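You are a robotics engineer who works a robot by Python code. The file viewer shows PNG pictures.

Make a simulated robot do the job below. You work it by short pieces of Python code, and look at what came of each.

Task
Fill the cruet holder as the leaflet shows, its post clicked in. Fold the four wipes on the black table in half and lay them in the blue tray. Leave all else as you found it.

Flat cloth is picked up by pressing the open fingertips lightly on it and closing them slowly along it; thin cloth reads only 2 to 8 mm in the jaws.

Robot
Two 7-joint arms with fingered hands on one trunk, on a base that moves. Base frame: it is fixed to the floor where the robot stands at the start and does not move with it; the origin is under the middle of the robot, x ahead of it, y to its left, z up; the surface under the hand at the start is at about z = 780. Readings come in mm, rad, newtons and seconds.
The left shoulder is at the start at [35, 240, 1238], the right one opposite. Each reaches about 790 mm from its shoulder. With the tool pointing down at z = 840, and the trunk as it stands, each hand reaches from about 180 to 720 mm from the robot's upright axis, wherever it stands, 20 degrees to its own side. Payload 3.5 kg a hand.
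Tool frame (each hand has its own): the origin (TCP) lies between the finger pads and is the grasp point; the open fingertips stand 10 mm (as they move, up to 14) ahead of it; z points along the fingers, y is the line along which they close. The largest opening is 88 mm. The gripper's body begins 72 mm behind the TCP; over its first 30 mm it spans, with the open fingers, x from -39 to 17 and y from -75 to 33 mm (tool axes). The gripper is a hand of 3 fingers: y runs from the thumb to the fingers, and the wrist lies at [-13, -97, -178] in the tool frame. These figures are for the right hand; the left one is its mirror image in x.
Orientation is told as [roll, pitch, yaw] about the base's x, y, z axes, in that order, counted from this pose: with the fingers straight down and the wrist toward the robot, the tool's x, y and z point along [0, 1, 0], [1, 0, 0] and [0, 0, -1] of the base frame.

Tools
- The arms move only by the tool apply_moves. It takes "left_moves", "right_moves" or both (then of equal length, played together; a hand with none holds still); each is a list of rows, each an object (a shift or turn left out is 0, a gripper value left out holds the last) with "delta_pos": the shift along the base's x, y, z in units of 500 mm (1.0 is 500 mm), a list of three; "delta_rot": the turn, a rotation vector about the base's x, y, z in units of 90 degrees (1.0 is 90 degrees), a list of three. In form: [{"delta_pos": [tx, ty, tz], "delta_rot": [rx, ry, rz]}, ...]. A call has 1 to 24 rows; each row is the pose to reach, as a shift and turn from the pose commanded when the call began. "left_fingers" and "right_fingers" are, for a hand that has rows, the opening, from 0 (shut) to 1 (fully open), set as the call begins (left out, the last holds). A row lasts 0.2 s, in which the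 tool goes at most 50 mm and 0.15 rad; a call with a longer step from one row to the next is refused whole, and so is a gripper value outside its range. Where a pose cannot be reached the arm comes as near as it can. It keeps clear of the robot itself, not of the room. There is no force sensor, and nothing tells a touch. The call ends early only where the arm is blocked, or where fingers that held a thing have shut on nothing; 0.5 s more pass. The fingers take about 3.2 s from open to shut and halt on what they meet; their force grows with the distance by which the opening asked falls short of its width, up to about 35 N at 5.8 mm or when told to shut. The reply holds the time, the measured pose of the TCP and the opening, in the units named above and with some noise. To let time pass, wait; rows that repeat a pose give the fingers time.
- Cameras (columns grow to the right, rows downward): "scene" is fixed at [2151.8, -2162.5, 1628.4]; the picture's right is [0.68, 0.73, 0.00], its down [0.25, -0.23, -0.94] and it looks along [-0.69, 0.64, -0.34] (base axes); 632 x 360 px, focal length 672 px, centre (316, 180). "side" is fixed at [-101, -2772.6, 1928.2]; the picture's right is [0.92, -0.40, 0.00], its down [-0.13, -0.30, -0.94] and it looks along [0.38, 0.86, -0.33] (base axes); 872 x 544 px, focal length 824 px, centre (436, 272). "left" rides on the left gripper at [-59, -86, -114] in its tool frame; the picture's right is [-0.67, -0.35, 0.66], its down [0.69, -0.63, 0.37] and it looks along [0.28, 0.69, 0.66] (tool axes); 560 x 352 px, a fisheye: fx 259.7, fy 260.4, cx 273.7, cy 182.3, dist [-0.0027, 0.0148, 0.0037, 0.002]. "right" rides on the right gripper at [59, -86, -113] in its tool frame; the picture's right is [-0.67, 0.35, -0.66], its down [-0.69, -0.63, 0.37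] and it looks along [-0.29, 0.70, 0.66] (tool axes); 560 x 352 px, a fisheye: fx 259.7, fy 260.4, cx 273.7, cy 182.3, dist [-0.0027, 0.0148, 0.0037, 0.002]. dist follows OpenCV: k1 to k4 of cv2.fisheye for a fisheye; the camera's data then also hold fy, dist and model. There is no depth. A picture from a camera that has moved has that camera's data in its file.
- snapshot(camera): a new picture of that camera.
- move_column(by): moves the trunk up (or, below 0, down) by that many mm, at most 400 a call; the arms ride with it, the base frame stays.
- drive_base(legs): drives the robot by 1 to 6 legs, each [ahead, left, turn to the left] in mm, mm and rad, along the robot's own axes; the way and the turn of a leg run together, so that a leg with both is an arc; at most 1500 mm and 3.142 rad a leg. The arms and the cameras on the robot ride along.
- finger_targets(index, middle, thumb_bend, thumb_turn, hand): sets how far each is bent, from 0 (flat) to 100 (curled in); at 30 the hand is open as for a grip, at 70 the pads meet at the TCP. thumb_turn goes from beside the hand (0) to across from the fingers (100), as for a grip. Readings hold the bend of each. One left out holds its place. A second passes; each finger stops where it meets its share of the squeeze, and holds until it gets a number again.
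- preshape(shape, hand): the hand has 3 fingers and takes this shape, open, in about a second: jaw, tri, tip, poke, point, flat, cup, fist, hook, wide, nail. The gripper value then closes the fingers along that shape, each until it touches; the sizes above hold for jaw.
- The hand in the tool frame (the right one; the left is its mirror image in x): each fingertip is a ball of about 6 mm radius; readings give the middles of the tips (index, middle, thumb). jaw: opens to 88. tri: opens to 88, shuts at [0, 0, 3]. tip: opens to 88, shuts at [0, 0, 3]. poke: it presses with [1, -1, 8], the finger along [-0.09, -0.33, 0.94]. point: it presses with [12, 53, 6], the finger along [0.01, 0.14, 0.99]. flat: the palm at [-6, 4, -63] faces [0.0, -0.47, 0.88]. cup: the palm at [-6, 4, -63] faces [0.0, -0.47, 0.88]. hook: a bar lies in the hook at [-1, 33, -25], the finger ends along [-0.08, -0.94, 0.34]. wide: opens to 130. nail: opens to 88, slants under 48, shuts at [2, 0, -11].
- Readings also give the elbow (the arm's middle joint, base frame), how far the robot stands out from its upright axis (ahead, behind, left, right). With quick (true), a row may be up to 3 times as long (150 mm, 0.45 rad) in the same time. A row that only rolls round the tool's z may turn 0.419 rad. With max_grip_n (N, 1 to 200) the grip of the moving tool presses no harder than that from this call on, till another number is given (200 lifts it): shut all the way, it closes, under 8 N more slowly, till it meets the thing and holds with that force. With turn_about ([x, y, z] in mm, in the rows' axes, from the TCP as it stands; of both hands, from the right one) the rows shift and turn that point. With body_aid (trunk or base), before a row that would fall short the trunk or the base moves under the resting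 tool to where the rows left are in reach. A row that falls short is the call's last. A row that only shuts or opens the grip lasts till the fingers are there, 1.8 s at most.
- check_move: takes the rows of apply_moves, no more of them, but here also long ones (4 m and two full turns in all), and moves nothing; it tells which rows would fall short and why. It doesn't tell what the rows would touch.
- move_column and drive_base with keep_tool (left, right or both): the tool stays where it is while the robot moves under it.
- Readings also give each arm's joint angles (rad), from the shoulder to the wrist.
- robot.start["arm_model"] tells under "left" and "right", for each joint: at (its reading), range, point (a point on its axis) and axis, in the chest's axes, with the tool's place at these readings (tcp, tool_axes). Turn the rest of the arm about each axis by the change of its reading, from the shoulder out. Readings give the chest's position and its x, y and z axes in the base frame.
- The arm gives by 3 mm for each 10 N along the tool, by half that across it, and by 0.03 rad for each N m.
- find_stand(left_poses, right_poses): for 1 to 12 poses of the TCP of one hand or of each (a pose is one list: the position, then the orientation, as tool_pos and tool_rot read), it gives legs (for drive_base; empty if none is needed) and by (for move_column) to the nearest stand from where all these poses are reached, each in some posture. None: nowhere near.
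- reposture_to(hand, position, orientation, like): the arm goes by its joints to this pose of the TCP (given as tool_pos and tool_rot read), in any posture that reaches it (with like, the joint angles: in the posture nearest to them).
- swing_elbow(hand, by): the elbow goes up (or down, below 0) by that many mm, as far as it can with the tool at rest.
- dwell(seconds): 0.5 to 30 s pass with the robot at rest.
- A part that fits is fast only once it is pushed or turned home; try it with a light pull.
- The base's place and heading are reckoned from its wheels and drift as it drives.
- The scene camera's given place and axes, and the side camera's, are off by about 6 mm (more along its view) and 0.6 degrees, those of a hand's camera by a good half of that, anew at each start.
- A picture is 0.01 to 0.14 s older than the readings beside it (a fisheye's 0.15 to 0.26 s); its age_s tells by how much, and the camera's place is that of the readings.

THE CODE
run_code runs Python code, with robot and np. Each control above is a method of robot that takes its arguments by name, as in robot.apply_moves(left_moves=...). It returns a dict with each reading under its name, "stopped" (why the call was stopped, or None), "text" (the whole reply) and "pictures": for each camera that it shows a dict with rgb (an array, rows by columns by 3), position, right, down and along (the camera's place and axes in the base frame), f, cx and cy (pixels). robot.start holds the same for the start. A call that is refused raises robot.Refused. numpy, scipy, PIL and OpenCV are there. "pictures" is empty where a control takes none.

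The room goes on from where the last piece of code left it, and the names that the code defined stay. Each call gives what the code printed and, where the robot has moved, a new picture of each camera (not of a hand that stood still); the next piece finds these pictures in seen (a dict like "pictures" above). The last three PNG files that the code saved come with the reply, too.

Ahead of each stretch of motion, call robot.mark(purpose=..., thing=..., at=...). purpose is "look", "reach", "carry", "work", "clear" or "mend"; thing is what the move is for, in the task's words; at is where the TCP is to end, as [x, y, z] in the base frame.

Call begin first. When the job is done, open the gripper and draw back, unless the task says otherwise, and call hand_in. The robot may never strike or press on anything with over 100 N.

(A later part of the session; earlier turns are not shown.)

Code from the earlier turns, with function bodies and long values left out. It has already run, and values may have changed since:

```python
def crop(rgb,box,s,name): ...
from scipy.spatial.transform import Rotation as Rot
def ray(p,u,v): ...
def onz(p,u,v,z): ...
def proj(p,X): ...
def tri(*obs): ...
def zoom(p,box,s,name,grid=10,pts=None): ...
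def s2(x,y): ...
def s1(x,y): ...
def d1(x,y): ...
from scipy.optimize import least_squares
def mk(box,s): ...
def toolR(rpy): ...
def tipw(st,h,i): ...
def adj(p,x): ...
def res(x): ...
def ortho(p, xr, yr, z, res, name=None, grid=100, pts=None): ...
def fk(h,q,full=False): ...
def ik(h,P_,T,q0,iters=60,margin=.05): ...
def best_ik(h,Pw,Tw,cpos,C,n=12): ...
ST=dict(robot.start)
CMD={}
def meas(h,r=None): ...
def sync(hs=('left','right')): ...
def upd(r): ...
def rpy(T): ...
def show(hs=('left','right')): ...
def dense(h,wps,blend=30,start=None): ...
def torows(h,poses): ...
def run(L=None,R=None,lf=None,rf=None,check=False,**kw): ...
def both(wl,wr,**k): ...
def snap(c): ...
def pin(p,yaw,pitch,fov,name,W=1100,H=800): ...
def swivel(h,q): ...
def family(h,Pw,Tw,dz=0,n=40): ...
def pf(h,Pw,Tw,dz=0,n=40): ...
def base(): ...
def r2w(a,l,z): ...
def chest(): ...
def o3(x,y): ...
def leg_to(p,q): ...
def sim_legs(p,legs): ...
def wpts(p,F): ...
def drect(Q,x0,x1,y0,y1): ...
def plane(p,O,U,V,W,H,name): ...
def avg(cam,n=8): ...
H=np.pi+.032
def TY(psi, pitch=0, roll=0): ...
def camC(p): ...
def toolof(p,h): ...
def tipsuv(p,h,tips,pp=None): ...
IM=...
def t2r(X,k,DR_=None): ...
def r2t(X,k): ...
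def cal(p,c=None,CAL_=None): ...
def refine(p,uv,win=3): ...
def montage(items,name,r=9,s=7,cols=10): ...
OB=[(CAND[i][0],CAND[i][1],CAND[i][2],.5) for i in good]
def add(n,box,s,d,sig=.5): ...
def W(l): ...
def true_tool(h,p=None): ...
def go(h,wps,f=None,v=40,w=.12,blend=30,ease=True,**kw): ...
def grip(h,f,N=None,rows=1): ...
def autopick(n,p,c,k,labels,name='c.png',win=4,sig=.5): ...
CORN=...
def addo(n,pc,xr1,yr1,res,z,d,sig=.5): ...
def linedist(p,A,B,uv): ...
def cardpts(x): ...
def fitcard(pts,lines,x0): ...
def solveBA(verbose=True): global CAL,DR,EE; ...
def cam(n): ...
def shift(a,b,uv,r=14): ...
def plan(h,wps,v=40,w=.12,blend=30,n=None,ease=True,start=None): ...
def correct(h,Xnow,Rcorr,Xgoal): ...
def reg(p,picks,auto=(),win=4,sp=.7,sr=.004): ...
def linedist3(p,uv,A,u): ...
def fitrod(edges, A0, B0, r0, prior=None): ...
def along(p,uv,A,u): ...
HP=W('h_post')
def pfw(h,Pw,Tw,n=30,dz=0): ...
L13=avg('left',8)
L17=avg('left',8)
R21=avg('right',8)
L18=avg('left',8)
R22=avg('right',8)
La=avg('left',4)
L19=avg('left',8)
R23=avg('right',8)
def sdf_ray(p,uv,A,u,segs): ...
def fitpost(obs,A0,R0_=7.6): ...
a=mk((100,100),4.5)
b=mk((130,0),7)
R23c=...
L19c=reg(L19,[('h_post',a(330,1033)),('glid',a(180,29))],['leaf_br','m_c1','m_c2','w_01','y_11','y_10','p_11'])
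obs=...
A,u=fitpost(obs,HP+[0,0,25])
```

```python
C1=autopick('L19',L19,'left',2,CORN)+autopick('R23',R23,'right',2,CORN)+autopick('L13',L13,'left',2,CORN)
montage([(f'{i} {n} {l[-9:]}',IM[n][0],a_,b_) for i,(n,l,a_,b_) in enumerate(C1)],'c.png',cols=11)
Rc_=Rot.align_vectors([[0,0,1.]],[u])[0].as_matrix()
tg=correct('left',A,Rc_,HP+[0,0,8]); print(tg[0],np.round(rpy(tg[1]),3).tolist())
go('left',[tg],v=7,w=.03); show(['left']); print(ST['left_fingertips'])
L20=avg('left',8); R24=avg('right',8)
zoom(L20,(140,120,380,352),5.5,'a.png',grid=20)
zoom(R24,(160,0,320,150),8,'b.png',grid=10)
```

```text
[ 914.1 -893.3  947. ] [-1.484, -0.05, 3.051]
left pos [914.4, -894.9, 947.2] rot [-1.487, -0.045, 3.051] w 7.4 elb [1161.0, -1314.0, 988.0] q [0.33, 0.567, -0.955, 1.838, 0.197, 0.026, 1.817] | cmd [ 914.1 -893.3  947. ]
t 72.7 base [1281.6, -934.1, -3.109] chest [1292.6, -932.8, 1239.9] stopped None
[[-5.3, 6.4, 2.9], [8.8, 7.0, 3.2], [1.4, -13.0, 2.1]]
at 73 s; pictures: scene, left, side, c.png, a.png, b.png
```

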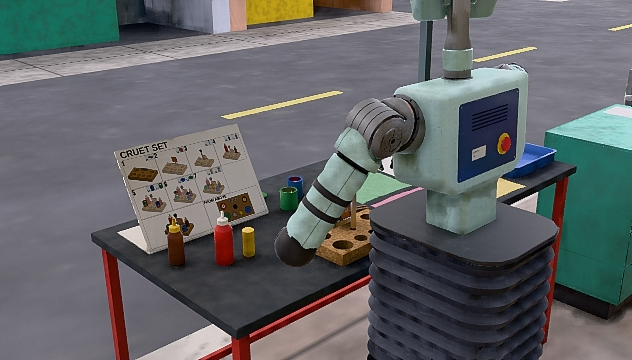

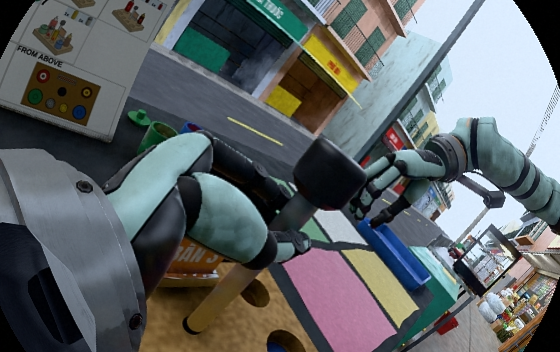

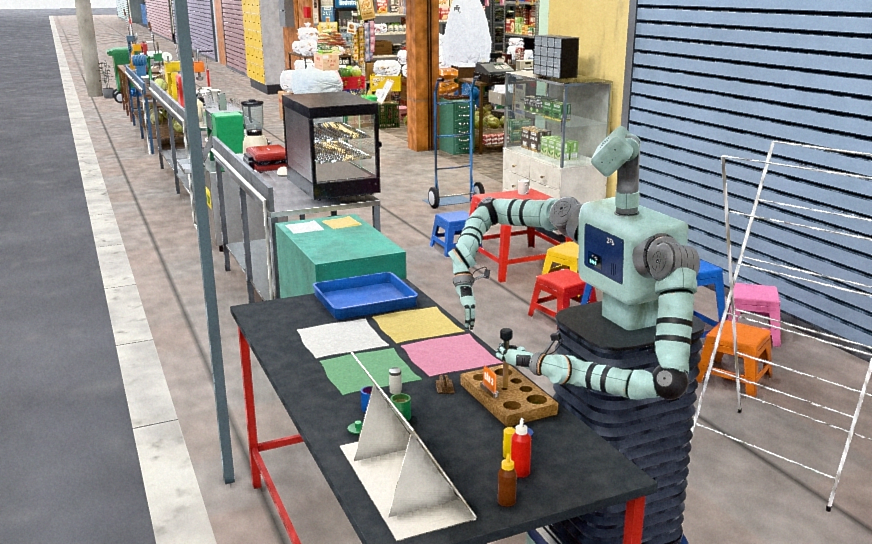

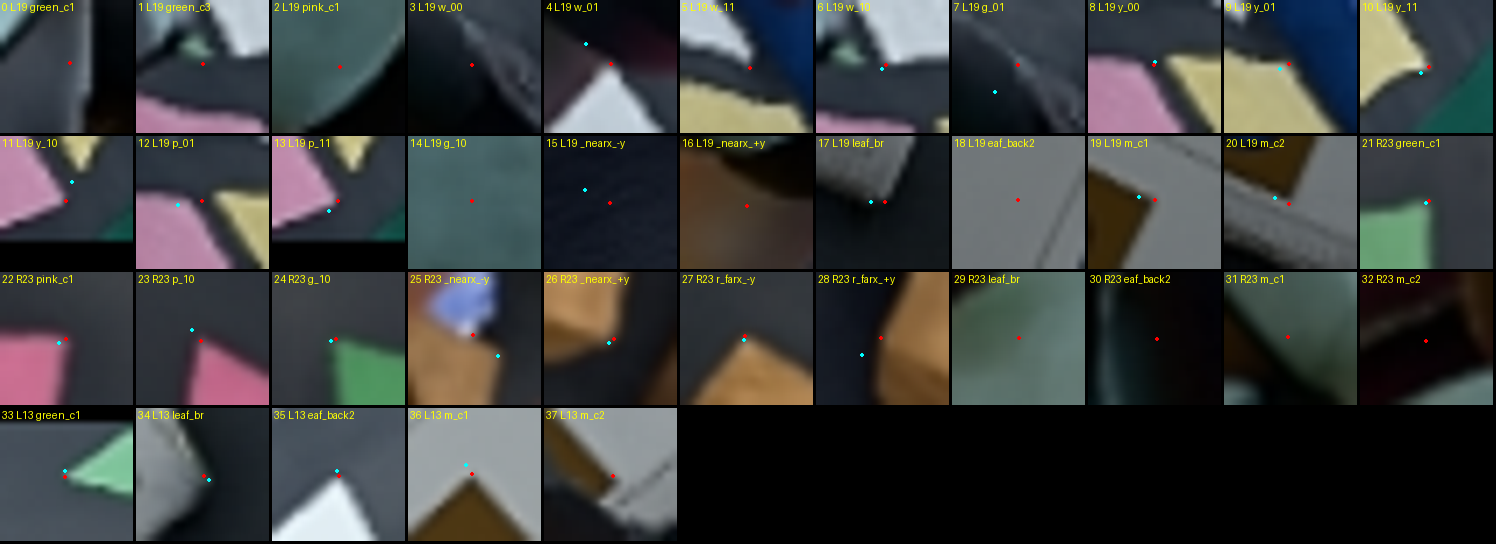

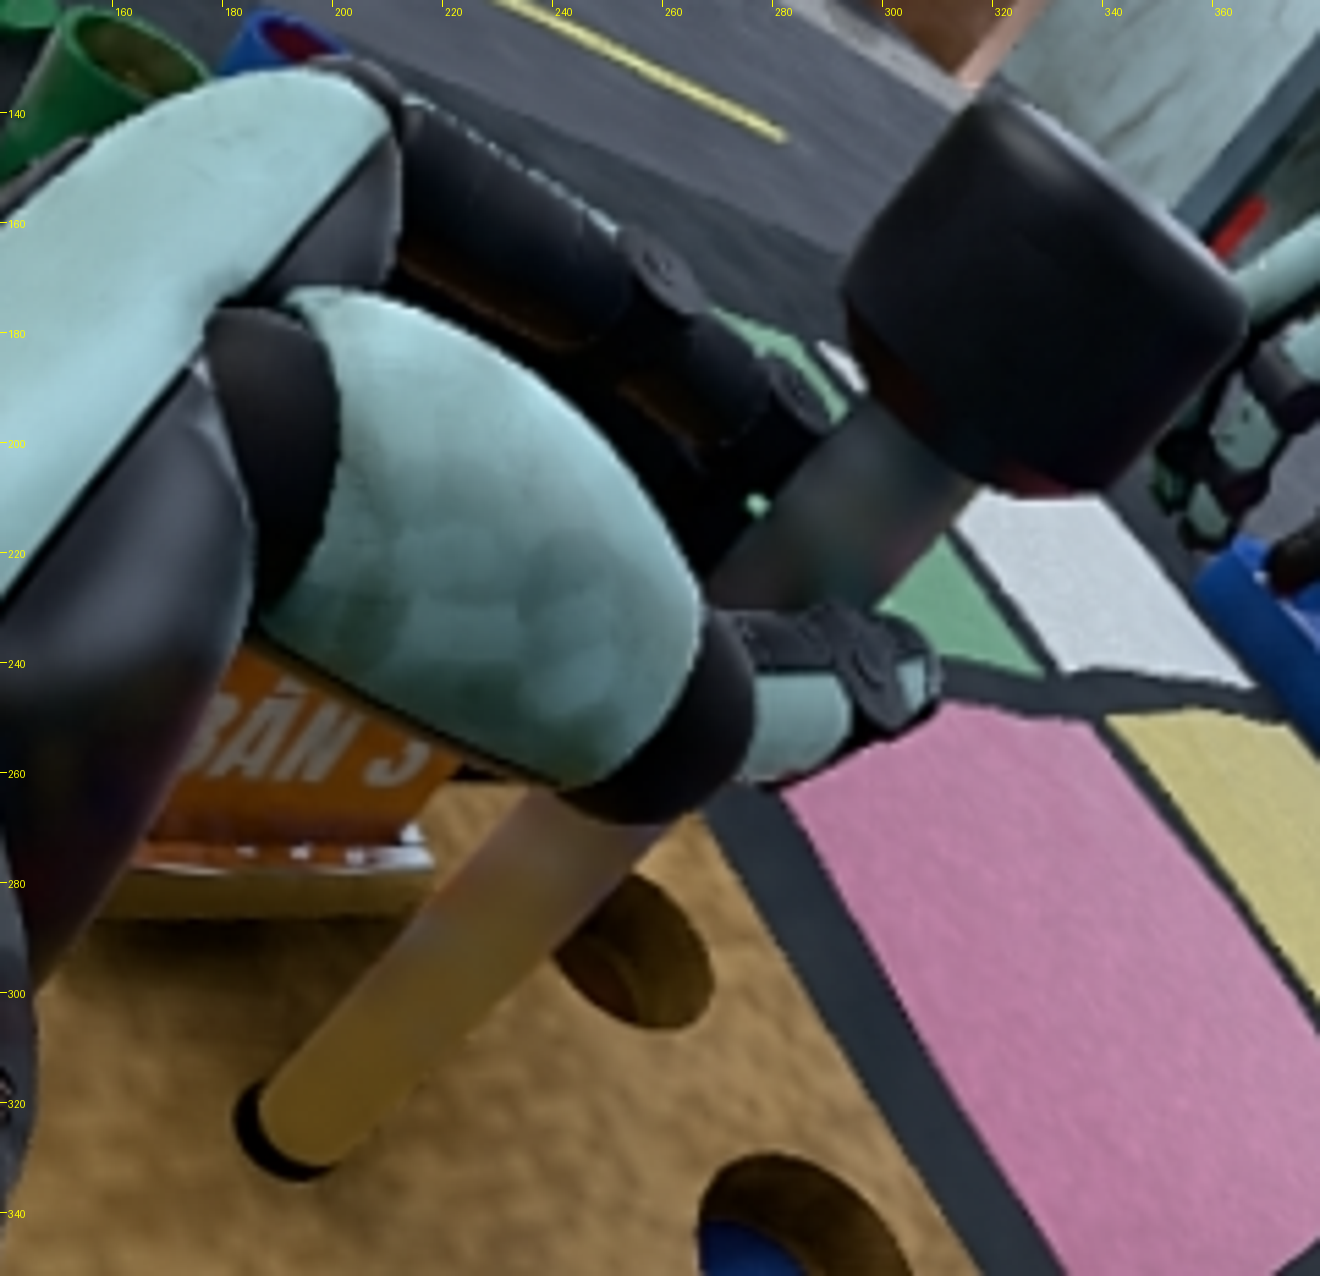

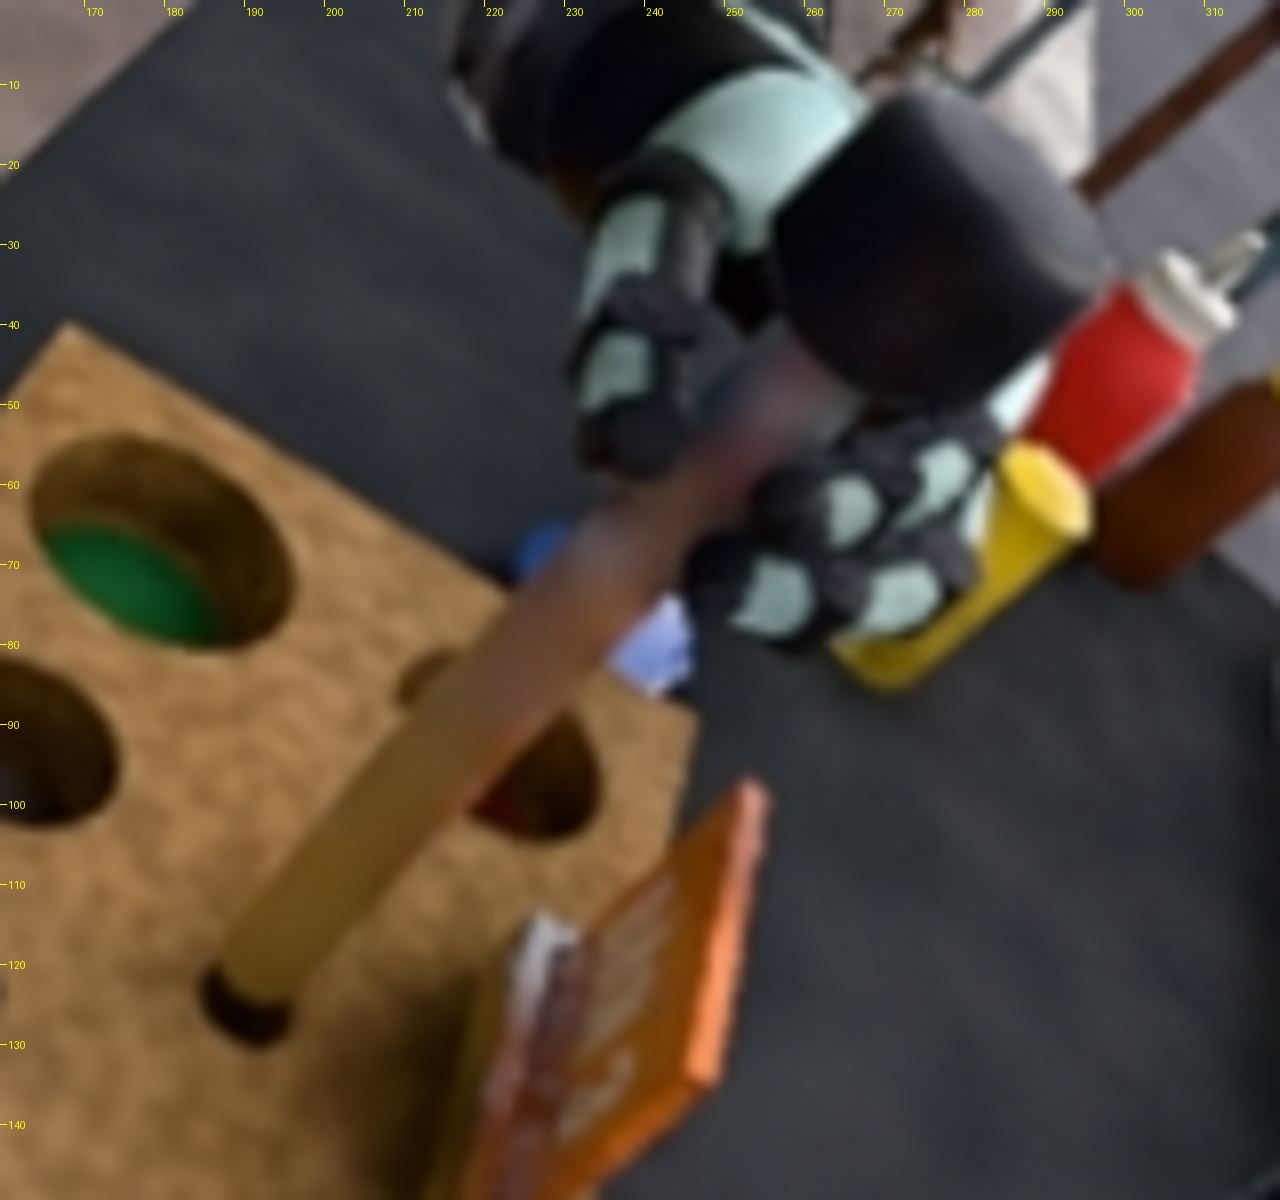

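```python
for i in(10,13,17,19,20,21,22,23,24,27,33,34,35,36): OB.append((*C1[i][:3],.5))
add('L19',(100,100),4.5,dict(h_post=(330,1033),glid=(180,29),y_10=(1234,1092)))
add('R23',(130,0),7,dict(h_post=(426,879),h_salt=(227,648),h_yel=(120,851),h_green=(352,475)))
add('R23',(0,0),3.5,dict(h_blue=(458,587),h_brown=(676,684),h_red=(779,325),yel_top=(1016,212),red_tip=(1110,104)))
solveBA(); HP=W('h_post'); print(HP)
a=mk((140,120),5.5);b=mk((160,0),8)
R24c=adj(cal(R24),EE['R23'])
L20c=reg(L20,[('h_post',a(284,1129))],['leaf_br','m_c1','m_c2','y_11','p_11'])
obs=[(L20c,a(*q),'r') for q in((520,798),(400,945),(280,1075),(630,858),(510,985),(390,1108),(860,405),(965,500))]+[(L20c,a(*q),'k') for q in((855,250),(960,110),(1110,485),(1225,365))]+[(L20c,a(*q),'t') for q in((262,1125),(305,1162))]
obs+=[(R24c,b(*q),'r') for q in((500,610),(370,765),(235,930),(600,665),(450,835),(320,970))]+[(R24c,b(*q),'k') for q in((785,208),(880,110),(990,390),(1090,305))]+[(R24c,b(*q),'t') for q in((228,980),(265,1002))]
A,u=fitpost(obs,HP+[0,0,8])
```

```text
cost 49.0 n 639 zt 779.1 zh 816.2 {0: [0.0, 0.0, 0.0], 1: [-20.4971, 4.8044, 0.0187], 2: [-20.9085, 1.0005, 0.0209]}
left [-2.3  1.4 -3.7] [-4.4 -2.5  3. ] [ 0.3 -1.4 -0.1] tool-frame shift [ 1.5 -2.6 -3.4]
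right [ 3.  -0.1 -5.6] [-2.2  4.4  4.7] [-1.1  2.1  0.1] tool-frame shift [-0.3 -2.8 -5.7]
S rms 0.22  []
D rms 0.21  []
R0 rms 0.21 (array([-0., -0.,  0.]), array([ 0.7,  1. , -0.7])) []
L0 rms 0.07 (array([-0. ,  0.1, -0. ]), array([ 0.3,  0.1, -0. ])) []
R1 rms 0.17 (array([-0.1, -0. , -0.3]), array([1.7, 2.2, 0.4])) []
R5 rms 0.13 (array([-0. , -0. , -0.1]), array([-0.6, -0.4, -0. ])) []
L5 rms 0.04 (array([ 0.,  0., -0.]), array([ 0. , -0.3, -0.3])) []
R6 rms 0.12 (array([-0. ,  0. , -0.1]), array([-0.3, -0.5,  0.3])) []
L6 rms 0.28 (array([ 0.1, -0.3, -0.2]), array([-0.6, -0.4,  0.5])) []
R7 rms 0.18 (array([ 0.1, -0.3,  0.3]), array([-0.1,  1.2,  1.8])) []
R8 rms 0.24 (array([-0.3,  0.2,  2.3]), array([1.3, 0.5, 0.5])) []
R11 rms 0.17 (array([ 0.1,  0.4, -0.3]), array([-1.7,  1.7, -7.5])) []
L7 rms 0.14 (array([0. , 0.1, 0. ]), array([ 0.1, -0.4,  0.6])) []
L19 rms 0.18 (array([-0.2, -0.3,  0. ]), array([-0.8, -0. ,  0.7])) []
R23 rms 0.18 (array([ 0.2,  0.1, -0. ]), array([-0.9, -0.5, -0.9])) []
L13 rms 0.46 (array([0.2, 0.2, 0.1]), array([ 0.5,  0.3, -0.4])) []
[ 915.4 -896.4  816.2]
reg 6 [0.1 0.2 0.2] [-0.7  0.6  1.3] res px [0.2 0.8 0.3 0.5 0.3 0.1]
res [ 0.1 -0.7 -0.3 -0.5 -0.1  0.3 -0.5 -0.1 -0.6 -0.3 -0.5 -0.   0.4  0.4  0.4 -0.1 -0.3 -0.1  1.   0.1 -1.2 -1.1 -1.2 -1.  -0.3 -0.6 -0.  -2.1] 
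tip [ 917.2 -897.1  824.5] tilt deg [-0.7 -0. ] r [ 7.6 18.3] tip-hole [ 1.7 -0.7  8.3]
at 73 s; pictures: none, as the robot has not moved
```

```python
p,T=CMD['left']; p1=p+[-1.4,.5,0]
run(L=[(p1-[0,0,d],T) for d in(2,5,7.5,10,13,17,21,23.5,24)]); show(['left']); print(ST['left_fingertips'])
L21=avg('left',6); R25=avg('right',6)
print(np.round(shift(L20,L21,[(320,138),(364,176),(294,172)],7),2).tolist())
zoom(L21,(140,120,380,352),5,'a.png',grid=20)
zoom(R25,(160,0,320,150),7,'b.png',grid=10)
```

```text
STOPPED clock: 74.7
left_tool_pos: [913.4, -894.4, 923.8]
left_tool_rot: [-1.483, -0.051, 3.049]
left_width: 0.0
left_shape: jaw
left_bend: [71.0, 72.0, 69.0, 100.0]
left_fingertips: [[-4.9, 1.8, 3.3], [9.1, 0.8, 3.5], [0.3, -5.9, 2.1]]
left_joint angles: [0.325, 0.545, -0.974, 1.752, 0.168, 0.105, 1.777]
left_elbow: [1162.0, -1307.0, 984.0]
right_tool_pos: [880.7, -726.4, 955.8]
right_tool_rot: [0.0, -0.007, -1.911]
right_width: 21.2
right_shape: jaw
right_bend: [60.0, 60.0, 61.0, 100.0]
right_fingertips: [[5.2, 17.5, 2.9], [-8.8, 17.1, 3.2], [0.0, -17.9, 2.6]]
right_joint angles: [0.815, 1.363, -1.044, 2.053, 1.855, -0.836, -0.262]
right_elbow: [1095.0, -430.0, 1211.0]
left joints allow a turn about the tool's z of: [6.283, -2.618]
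trunk travel left (down, up): [-315.0, 139.0]
robot x, y, heading: [1281.6, -934.1, -3.109]
stands out: [430.0, 250.0, 440.0, 580.0]
chest position: [1292.7, -932.9, 1239.9]
chest axes: [[-0.9981, -0.0291, -0.0548], [0.0291, -0.9996, 0.0007], [-0.0548, -0.0009, 0.9985]]
stopped in row 9 (left hand): the held thing left the tool; the commanded pose is now the measured one
left pos [913.4, -894.4, 923.8] rot [-1.483, -0.051, 3.049] w 0.0 elb [1162.0, -1307.0, 984.0] q [0.325, 0.545, -0.974, 1.752, 0.168, 0.105, 1.777] | cmd [ 913.4 -894.4  923.8]
t 74.7 base [1281.6, -934.1, -3.109] chest [1292.7, -932.9, 1239.9] stopped stopped in row 9 (left hand): the held thing left the tool; the commanded pose is now the measured one
[[-4.9, 1.8, 3.3], [9.1, 0.8, 3.5], [0.3, -5.9, 2.1]]
[[74.65, 33.19], [-82.19, 18.95], [147.91, 212.03]]
at 75 s; pictures: scene, left, side, a.png, b.png
```

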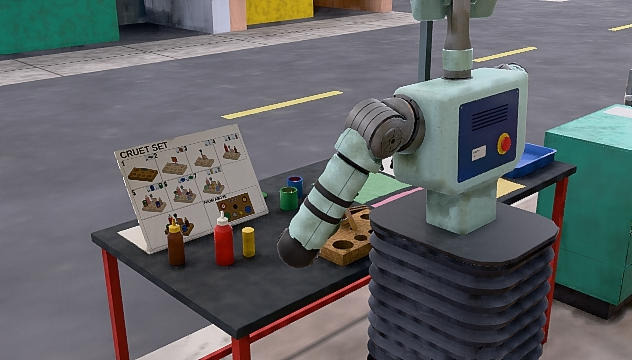

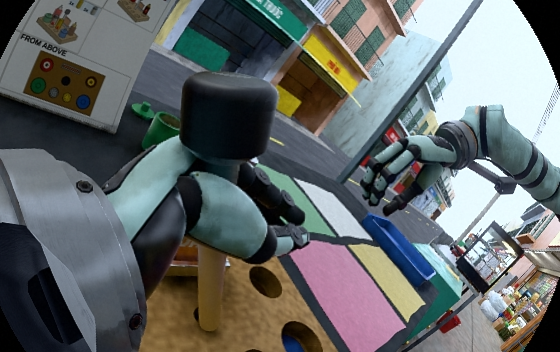

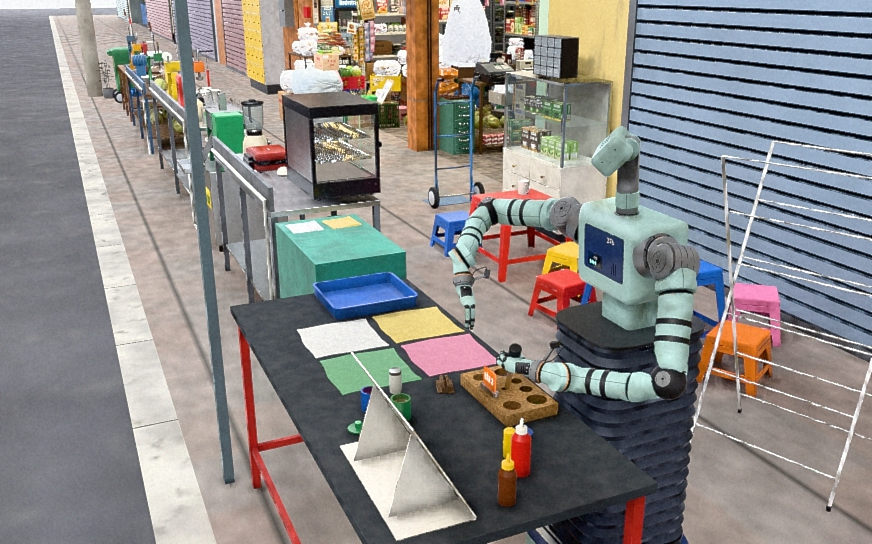

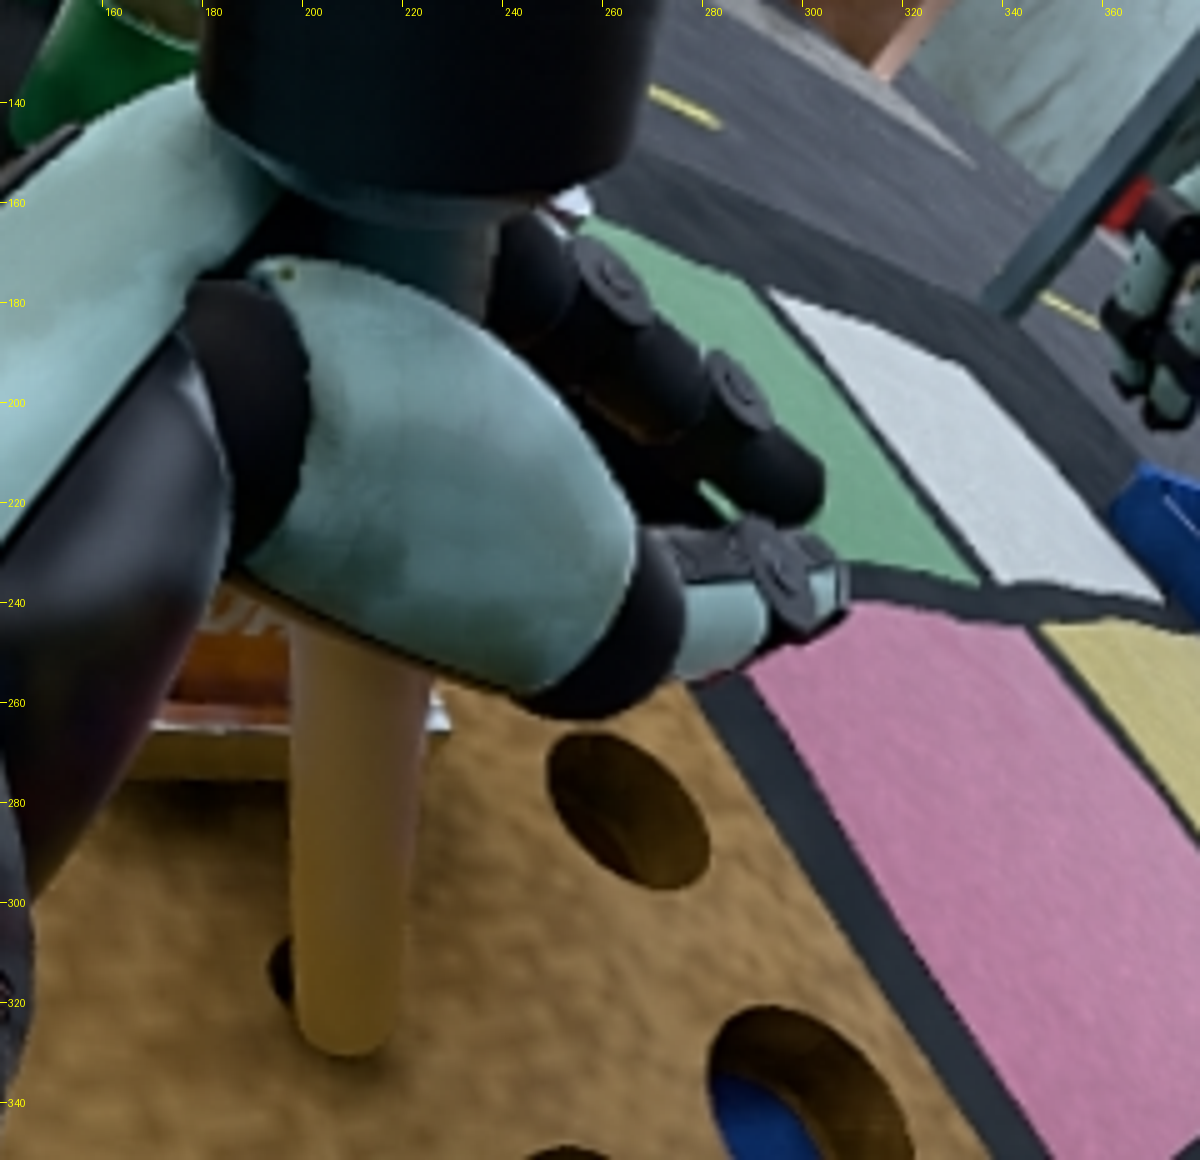

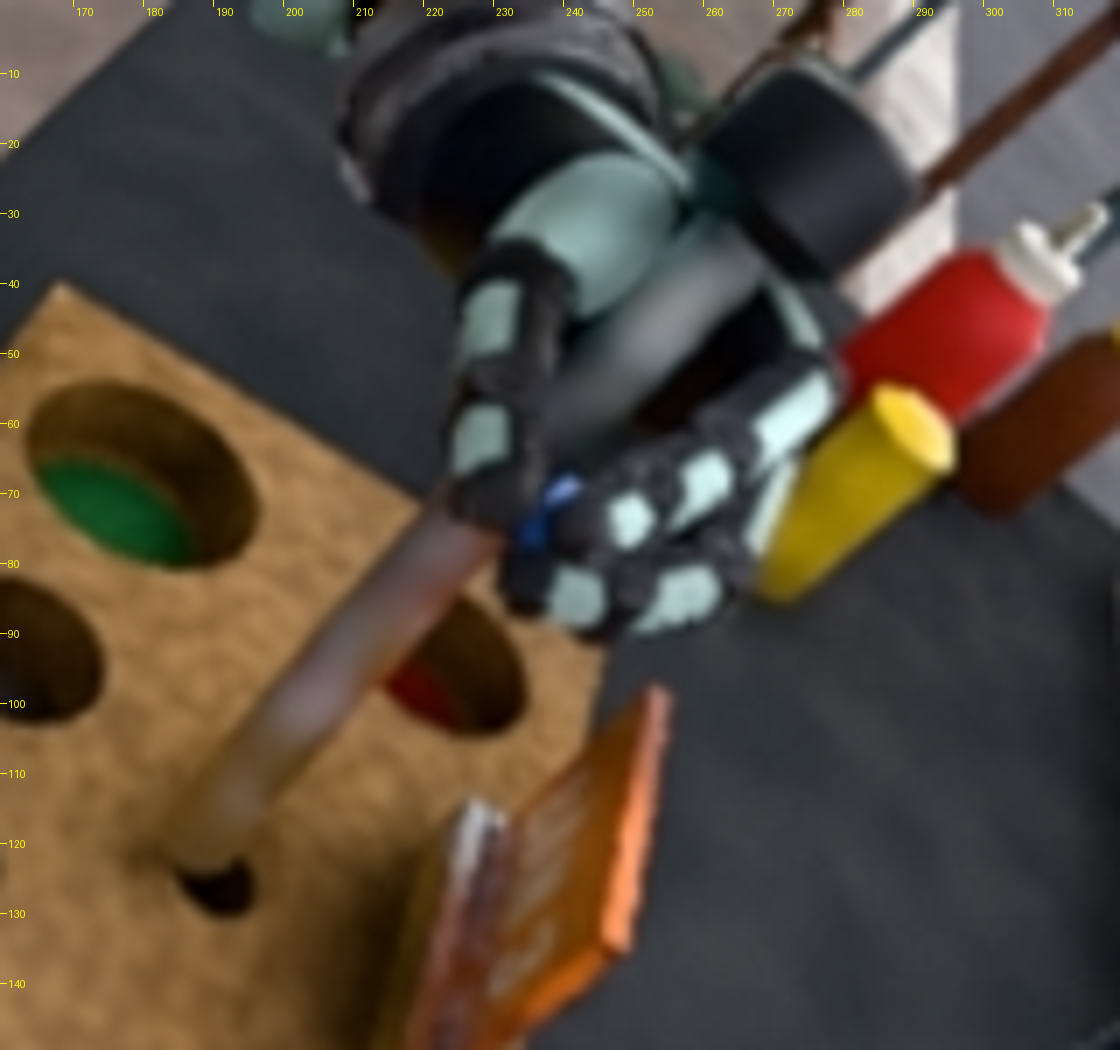

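```python
robot.mark(purpose='mend',thing='the post',at=[930,-955,985])
upd(robot.dwell(seconds=.5)); sync(['left'])
L22=avg('left',8); R26=avg('right',8); D3=avg('side',10)
print(np.abs(L22['rgb'].astype(float)-L21['rgb'])[60:350,170:300].mean())
zoom(L22,(130,50,340,352),4.5,'a.png',grid=20)
zoom(R26,(160,0,320,150),8,'b.png',grid=10)
zoom(D3,(470,325,590,415),10,'c.png',grid=10)
```

```text
8.170663129973475
at 75 s; pictures: scene, side, a.png, b.png, c.png
```

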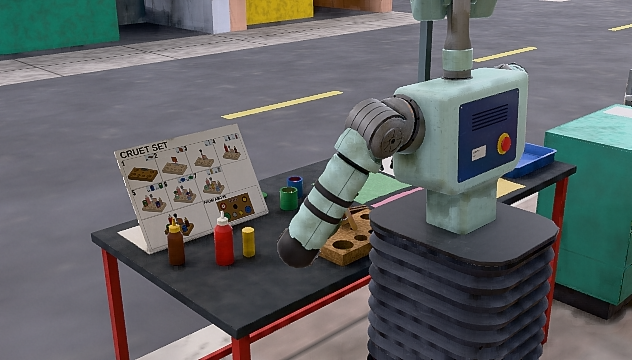

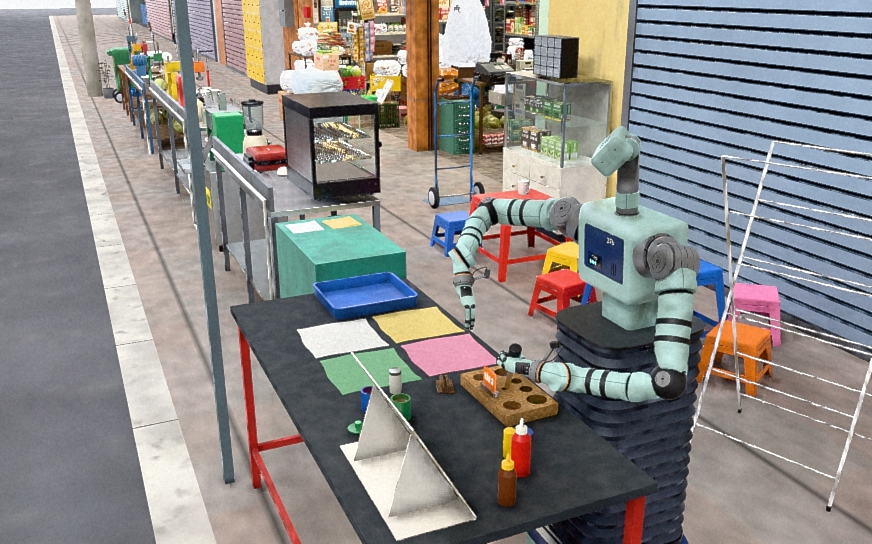

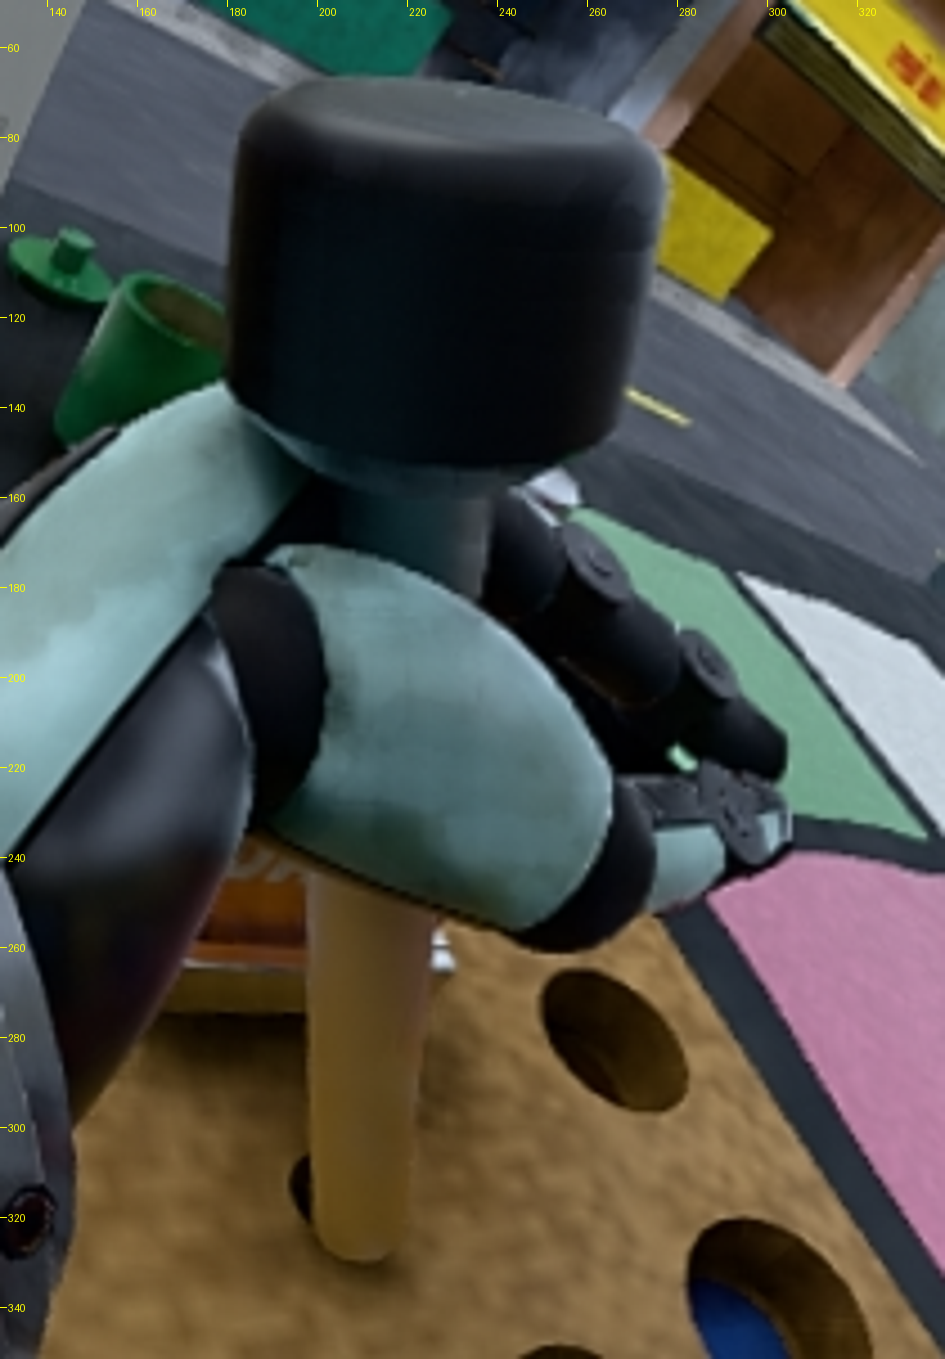

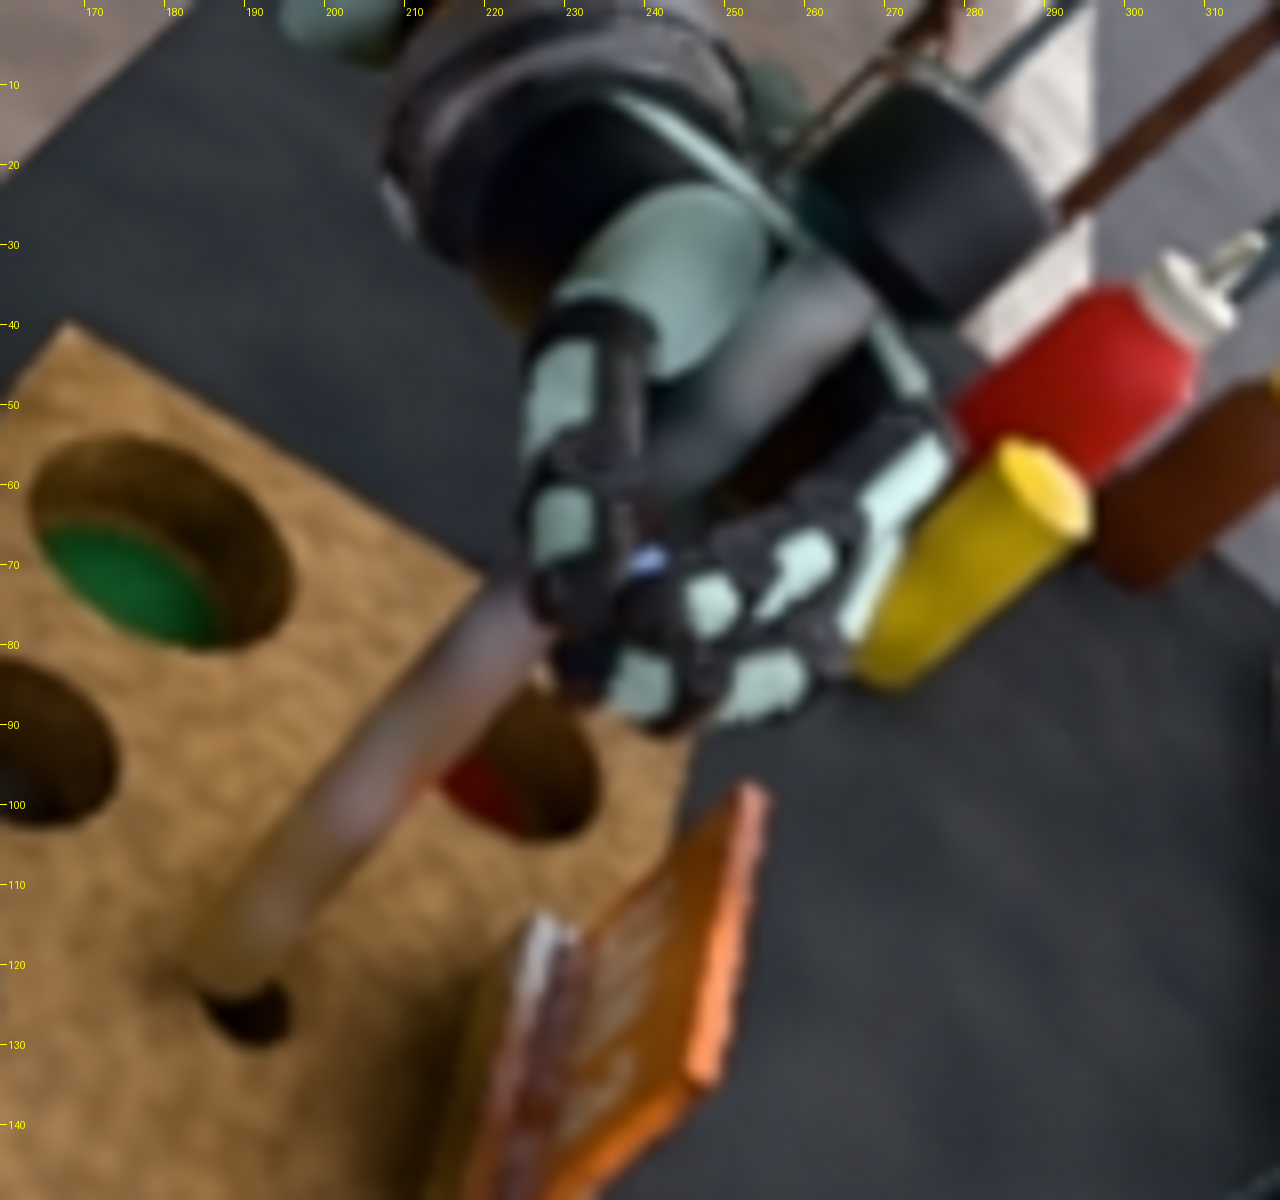

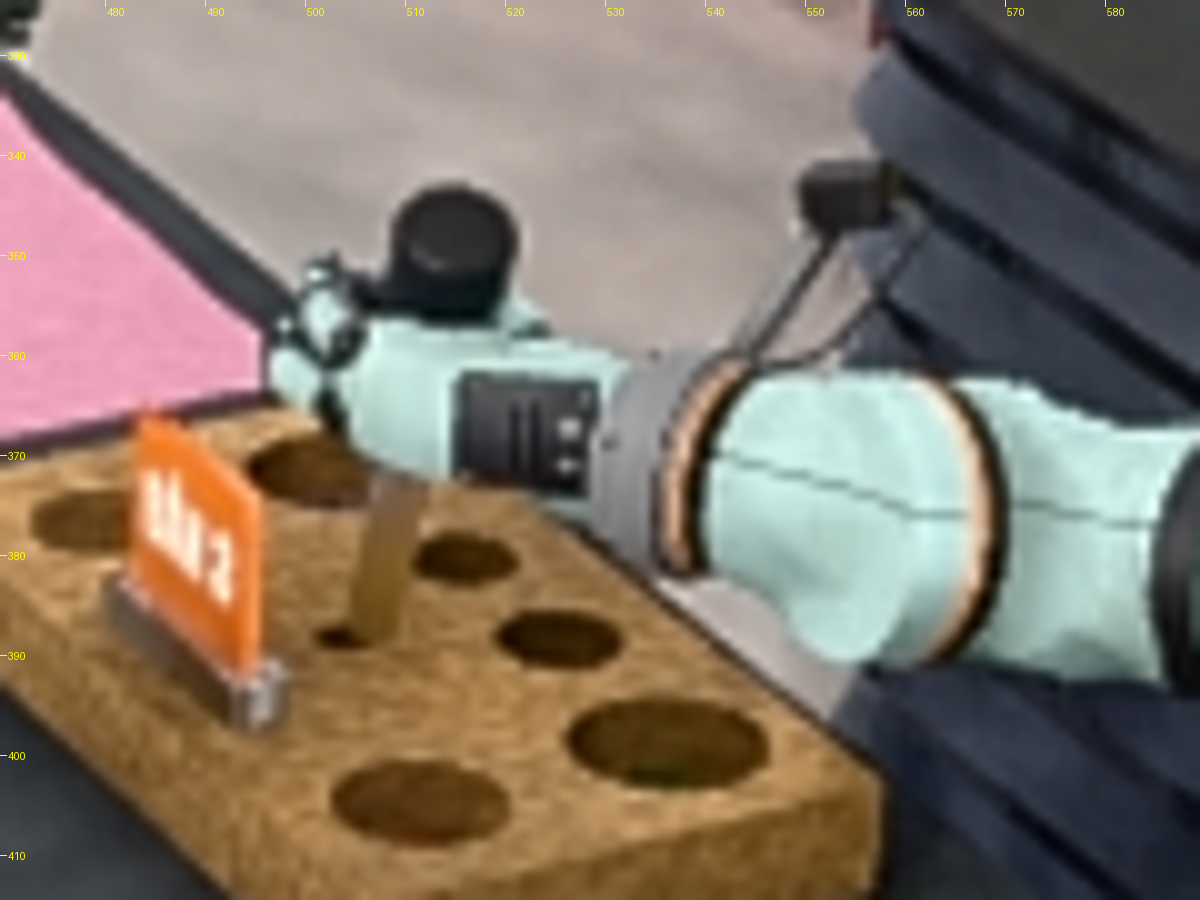

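```python
a=mk((130,50),4.5);b=mk((160,0),8)
R26c=adj(cal(R26),EE['R23']); L22c=reg(L22,[('h_brown',a(614,1040)),('glid',a(77,237))],['leaf_br','m_c1','m_c2','y_11','p_11'])
obs=[(L22c,a(*q),'r') for q in((305,900),(307,1050),(312,1200),(432,930),(420,1060),(408,1200),(490,530))]+[(L22c,a(*q),'k') for q in((234,180),(227,350),(665,210),(627,400))]+[(L22c,a(*q),'t') for q in((360,1262),(325,1245))]
obs+=[(R26c,b(*q),'r') for q in((470,600),(350,735),(220,905),(520,690),(400,815),(290,955))]+[(R26c,b(*q),'k') for q in((815,155),(890,85),(965,312),(1045,235))]+[(R26c,b(*q),'t') for q in((230,995),)]
def fitpost2(obs,A0,t0):
    def un(x):
        u=np.array([x[3],x[4],1.]); return x[:3],u/np.linalg.norm(u)
    def res(x):
        A,u=un(x); out=[]
        for p,uv,kind in obs:
            if kind=='r': out.append(abs(linedist3(p,uv,A,u))-x[5])
            elif kind=='k': out.append((abs(linedist3(p,uv,A,u))-x[6])*.7)
            elif kind=='t': out.append(sdf_ray(p,uv,A,u,[(0,60,x[5])]))
        return out+[(x[5]-7.5)*2,(x[6]-18.3)*1]
    s=least_squares(res,np.r_[A0,t0,7.5,18.3],x_scale=[1,1,1,.01,.01,1,1]); A,u=un(s.x)
    print('res',s.fun,'\ntip',A,'u',np.round(u,3).tolist(),'r',s.x[5:],'tip-hole',A-HP); return A,u
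A,u=fitpost2(obs,HP+[10,0,3],[0,-.42])
print('knob top',along(L22c,a(468,112),A,u),'knob low edge',along(L22c,a(228,375),A,u),along(L22c,a(618,425),A,u),'upper',along(L22c,a(236,140),A,u),along(L22c,a(668,180),A,u))
pl_,Tl=CMD['left']
for s in(100,120,140,150,165,176): print(s,A+s*u,Tl.T@(A+s*u-pl_))
print('left cam',L22c['position'])
```

```text
reg 7 [-0.   0.2  0.1] [-1.4  0.4  1.1] res px [0.4 0.  0.6 0.6 0.3 0.3 0.2]
res [ 0.5  0.3  0.2 -0.1  0.3  0.7  0.3  0.3  0.   0.3  0.4  0.5  0.1 -0.2  0.1 -1.2  0.2 -1.   0.1 -0.6 -0.8 -0.5 -0.5 -0.3  0.4 -1. ] 
tip [ 922.8 -896.4  820.2] u [-0.091, -0.425, 0.901] r [ 7.7 17.3] tip-hole [ 7.4 -0.   4. ]
knob top 177.15173006399763 knob low edge 152.9315616888778 152.60409727504808 upper 173.36378355860424 174.7322790651132
100 [ 913.8 -938.9  910.2] [ 17.2  -5.2 -42.9]
120 [ 912.  -947.4  928.3] [  0.1  -3.2 -53.1]
140 [ 910.2 -955.9  946.3] [-17.   -1.3 -63.3]
150 [ 909.2 -960.1  955.3] [-25.6  -0.4 -68.4]
165 [ 907.9 -966.5  968.8] [-38.4   1.  -76. ]
176 [ 906.9 -971.2  978.7] [-47.8   2.1 -81.6]
left cam [  994.4 -1013.    987. ]
at 75 s; pictures: none, as the robot has not moved
```

```python
def Tz(zt,psi):
    zt=np.array(zt)/np.linalg.norm(zt); y=np.array([np.cos(H+psi),np.sin(H+psi),0]); y=y-zt*(y@zt); y/=np.linalg.norm(y); return np.array([np.cross(y,zt),y,zt]).T
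KG=A+168.5*u
for psi in(.35,.7,1.05):
    Tk=Tz(-u,psi); print('psi',psi)
    wp=[([890,-850,1040],TY((psi+1.2)/2)),(KG+50*u,Tk),(KG,Tk)]
    run(R=plan('right',wp),check=True)
    for nm,q in dict(idx=[5,33,3],mid=[-9,33,3],th=[0,-34,2],cam=[59,-86,-113],thb=[0,-50,-45]).items(): print('   ',nm,Tl.T@(KG+Tk@np.array(q)-pl_),round(np.linalg.norm(KG+Tk@np.array(q)-L22c['position'])))
```

```text
psi 0.35
every row is in reach
right fingertips at the last pose, as now bent (base frame): [[894.0, -977.0, 964.0], [890.0, -965.0, 970.0], [925.0, -963.0, 974.0]]
    idx [-26.8  28.3 -91.4] 123
    mid [-32.7  34.5 -80.3] 130
    th [-49.9 -29.2 -65.3] 78
    cam [-139.   -90.7 -153. ] 89
    thb [-94.9 -39.  -83.8] 70
psi 0.7
every row is in reach
right fingertips at the last pose, as now bent (base frame): [[899.0, -981.0, 963.0], [890.0, -971.0, 967.0], [922.0, -958.0, 976.0]]
    idx [-23.3  20.2 -98.8] 115
    mid [-27.4  30.3 -90. ] 125
    th [-54.2 -22.2 -56.8] 89
    cam [-157.3  -89.5 -122. ] 100
    thb [-101.2  -28.8  -71.3] 86
psi 1.05
every row is in reach
right fingertips at the last pose, as now bent (base frame): [[905.0, -984.0, 962.0], [893.0, -977.0, 964.0], [917.0, -954.0, 977.0]]
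    idx [ -21.6    9.  -103.7] 105
    mid [-23.3  21.9 -98.5] 117
    th [-56.8 -11.8 -50.4] 101
    cam [-174.3  -74.9  -90.7] 120
    thb [-105.1  -13.4  -61.9] 104
at 75 s; pictures: scene, side
```

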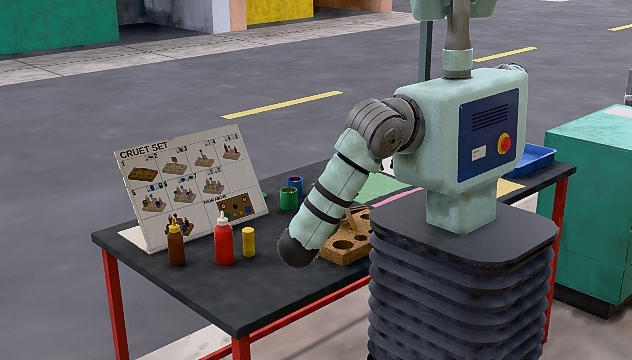

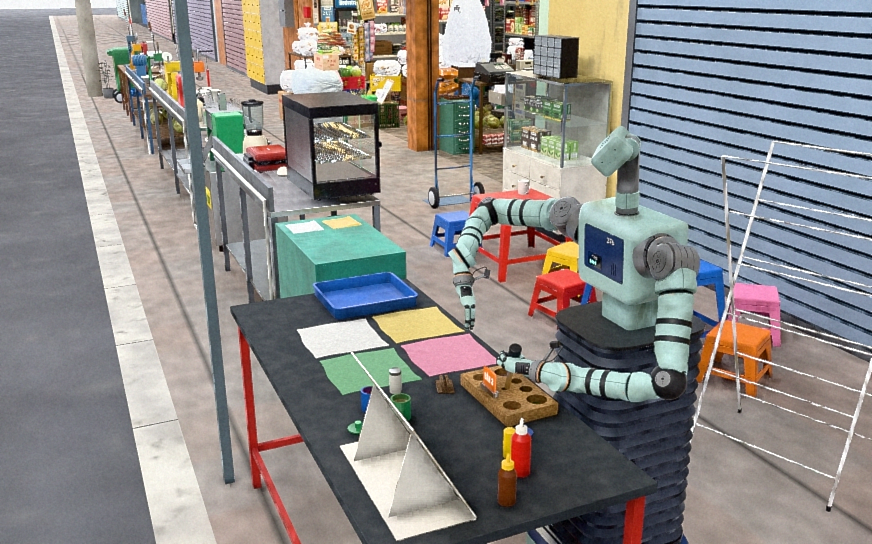

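```python
Tk=Tz(-u,.6)
robot.mark(purpose='mend',thing='the post',at=KG.tolist())
go('right',[([890,-850,1035],TY(.9)),(KG+62*u,Tk),(KG+32*u,Tk)],f=.62,v=38,blend=30,max_grip_n=8); show()
L23=avg('left',6); R27=avg('right',6); R27c=cal(R27)
print(np.round(shift(L22,L23,[(182,85),(277,92),(210,328)],7),2).tolist())
th=np.linspace(0,2*np.pi,24); ring=lambda c,u,r:[c+r*(np.cos(t)*Tz(u,0)[:,0]+np.sin(t)*Tz(u,0)[:,1]) for t in th]
zoom(R27,(120,100,400,352),4.5,'a.png',grid=20,pts=proj(R27c,ring(A+174*u,u,18)+[A+177.5*u]))
```

```text
left pos [913.4, -895.7, 923.8] rot [-1.484, -0.049, 3.049] w 0.0 elb [1163.0, -1307.0, 984.0] q [0.323, 0.545, -0.972, 1.754, 0.168, 0.103, 1.777] | cmd [ 913.4 -894.4  923.8]
right pos [905.1, -982.2, 1001.7] rot [-0.33, 0.311, -2.615] w 55.2 elb [926.0, -723.0, 1262.0] q [1.641, 0.374, -1.497, 1.836, 1.709, -1.834, 1.772] | cmd [ 904.7 -981.6 1000.8]
t 78.7 base [1281.6, -934.1, -3.109] chest [1292.2, -934.8, 1239.9] stopped None
[[-0.42, 0.79], [-0.93, 0.08], [-0.99, -1.39]]
at 79 s; pictures: scene, right, side, a.png
```

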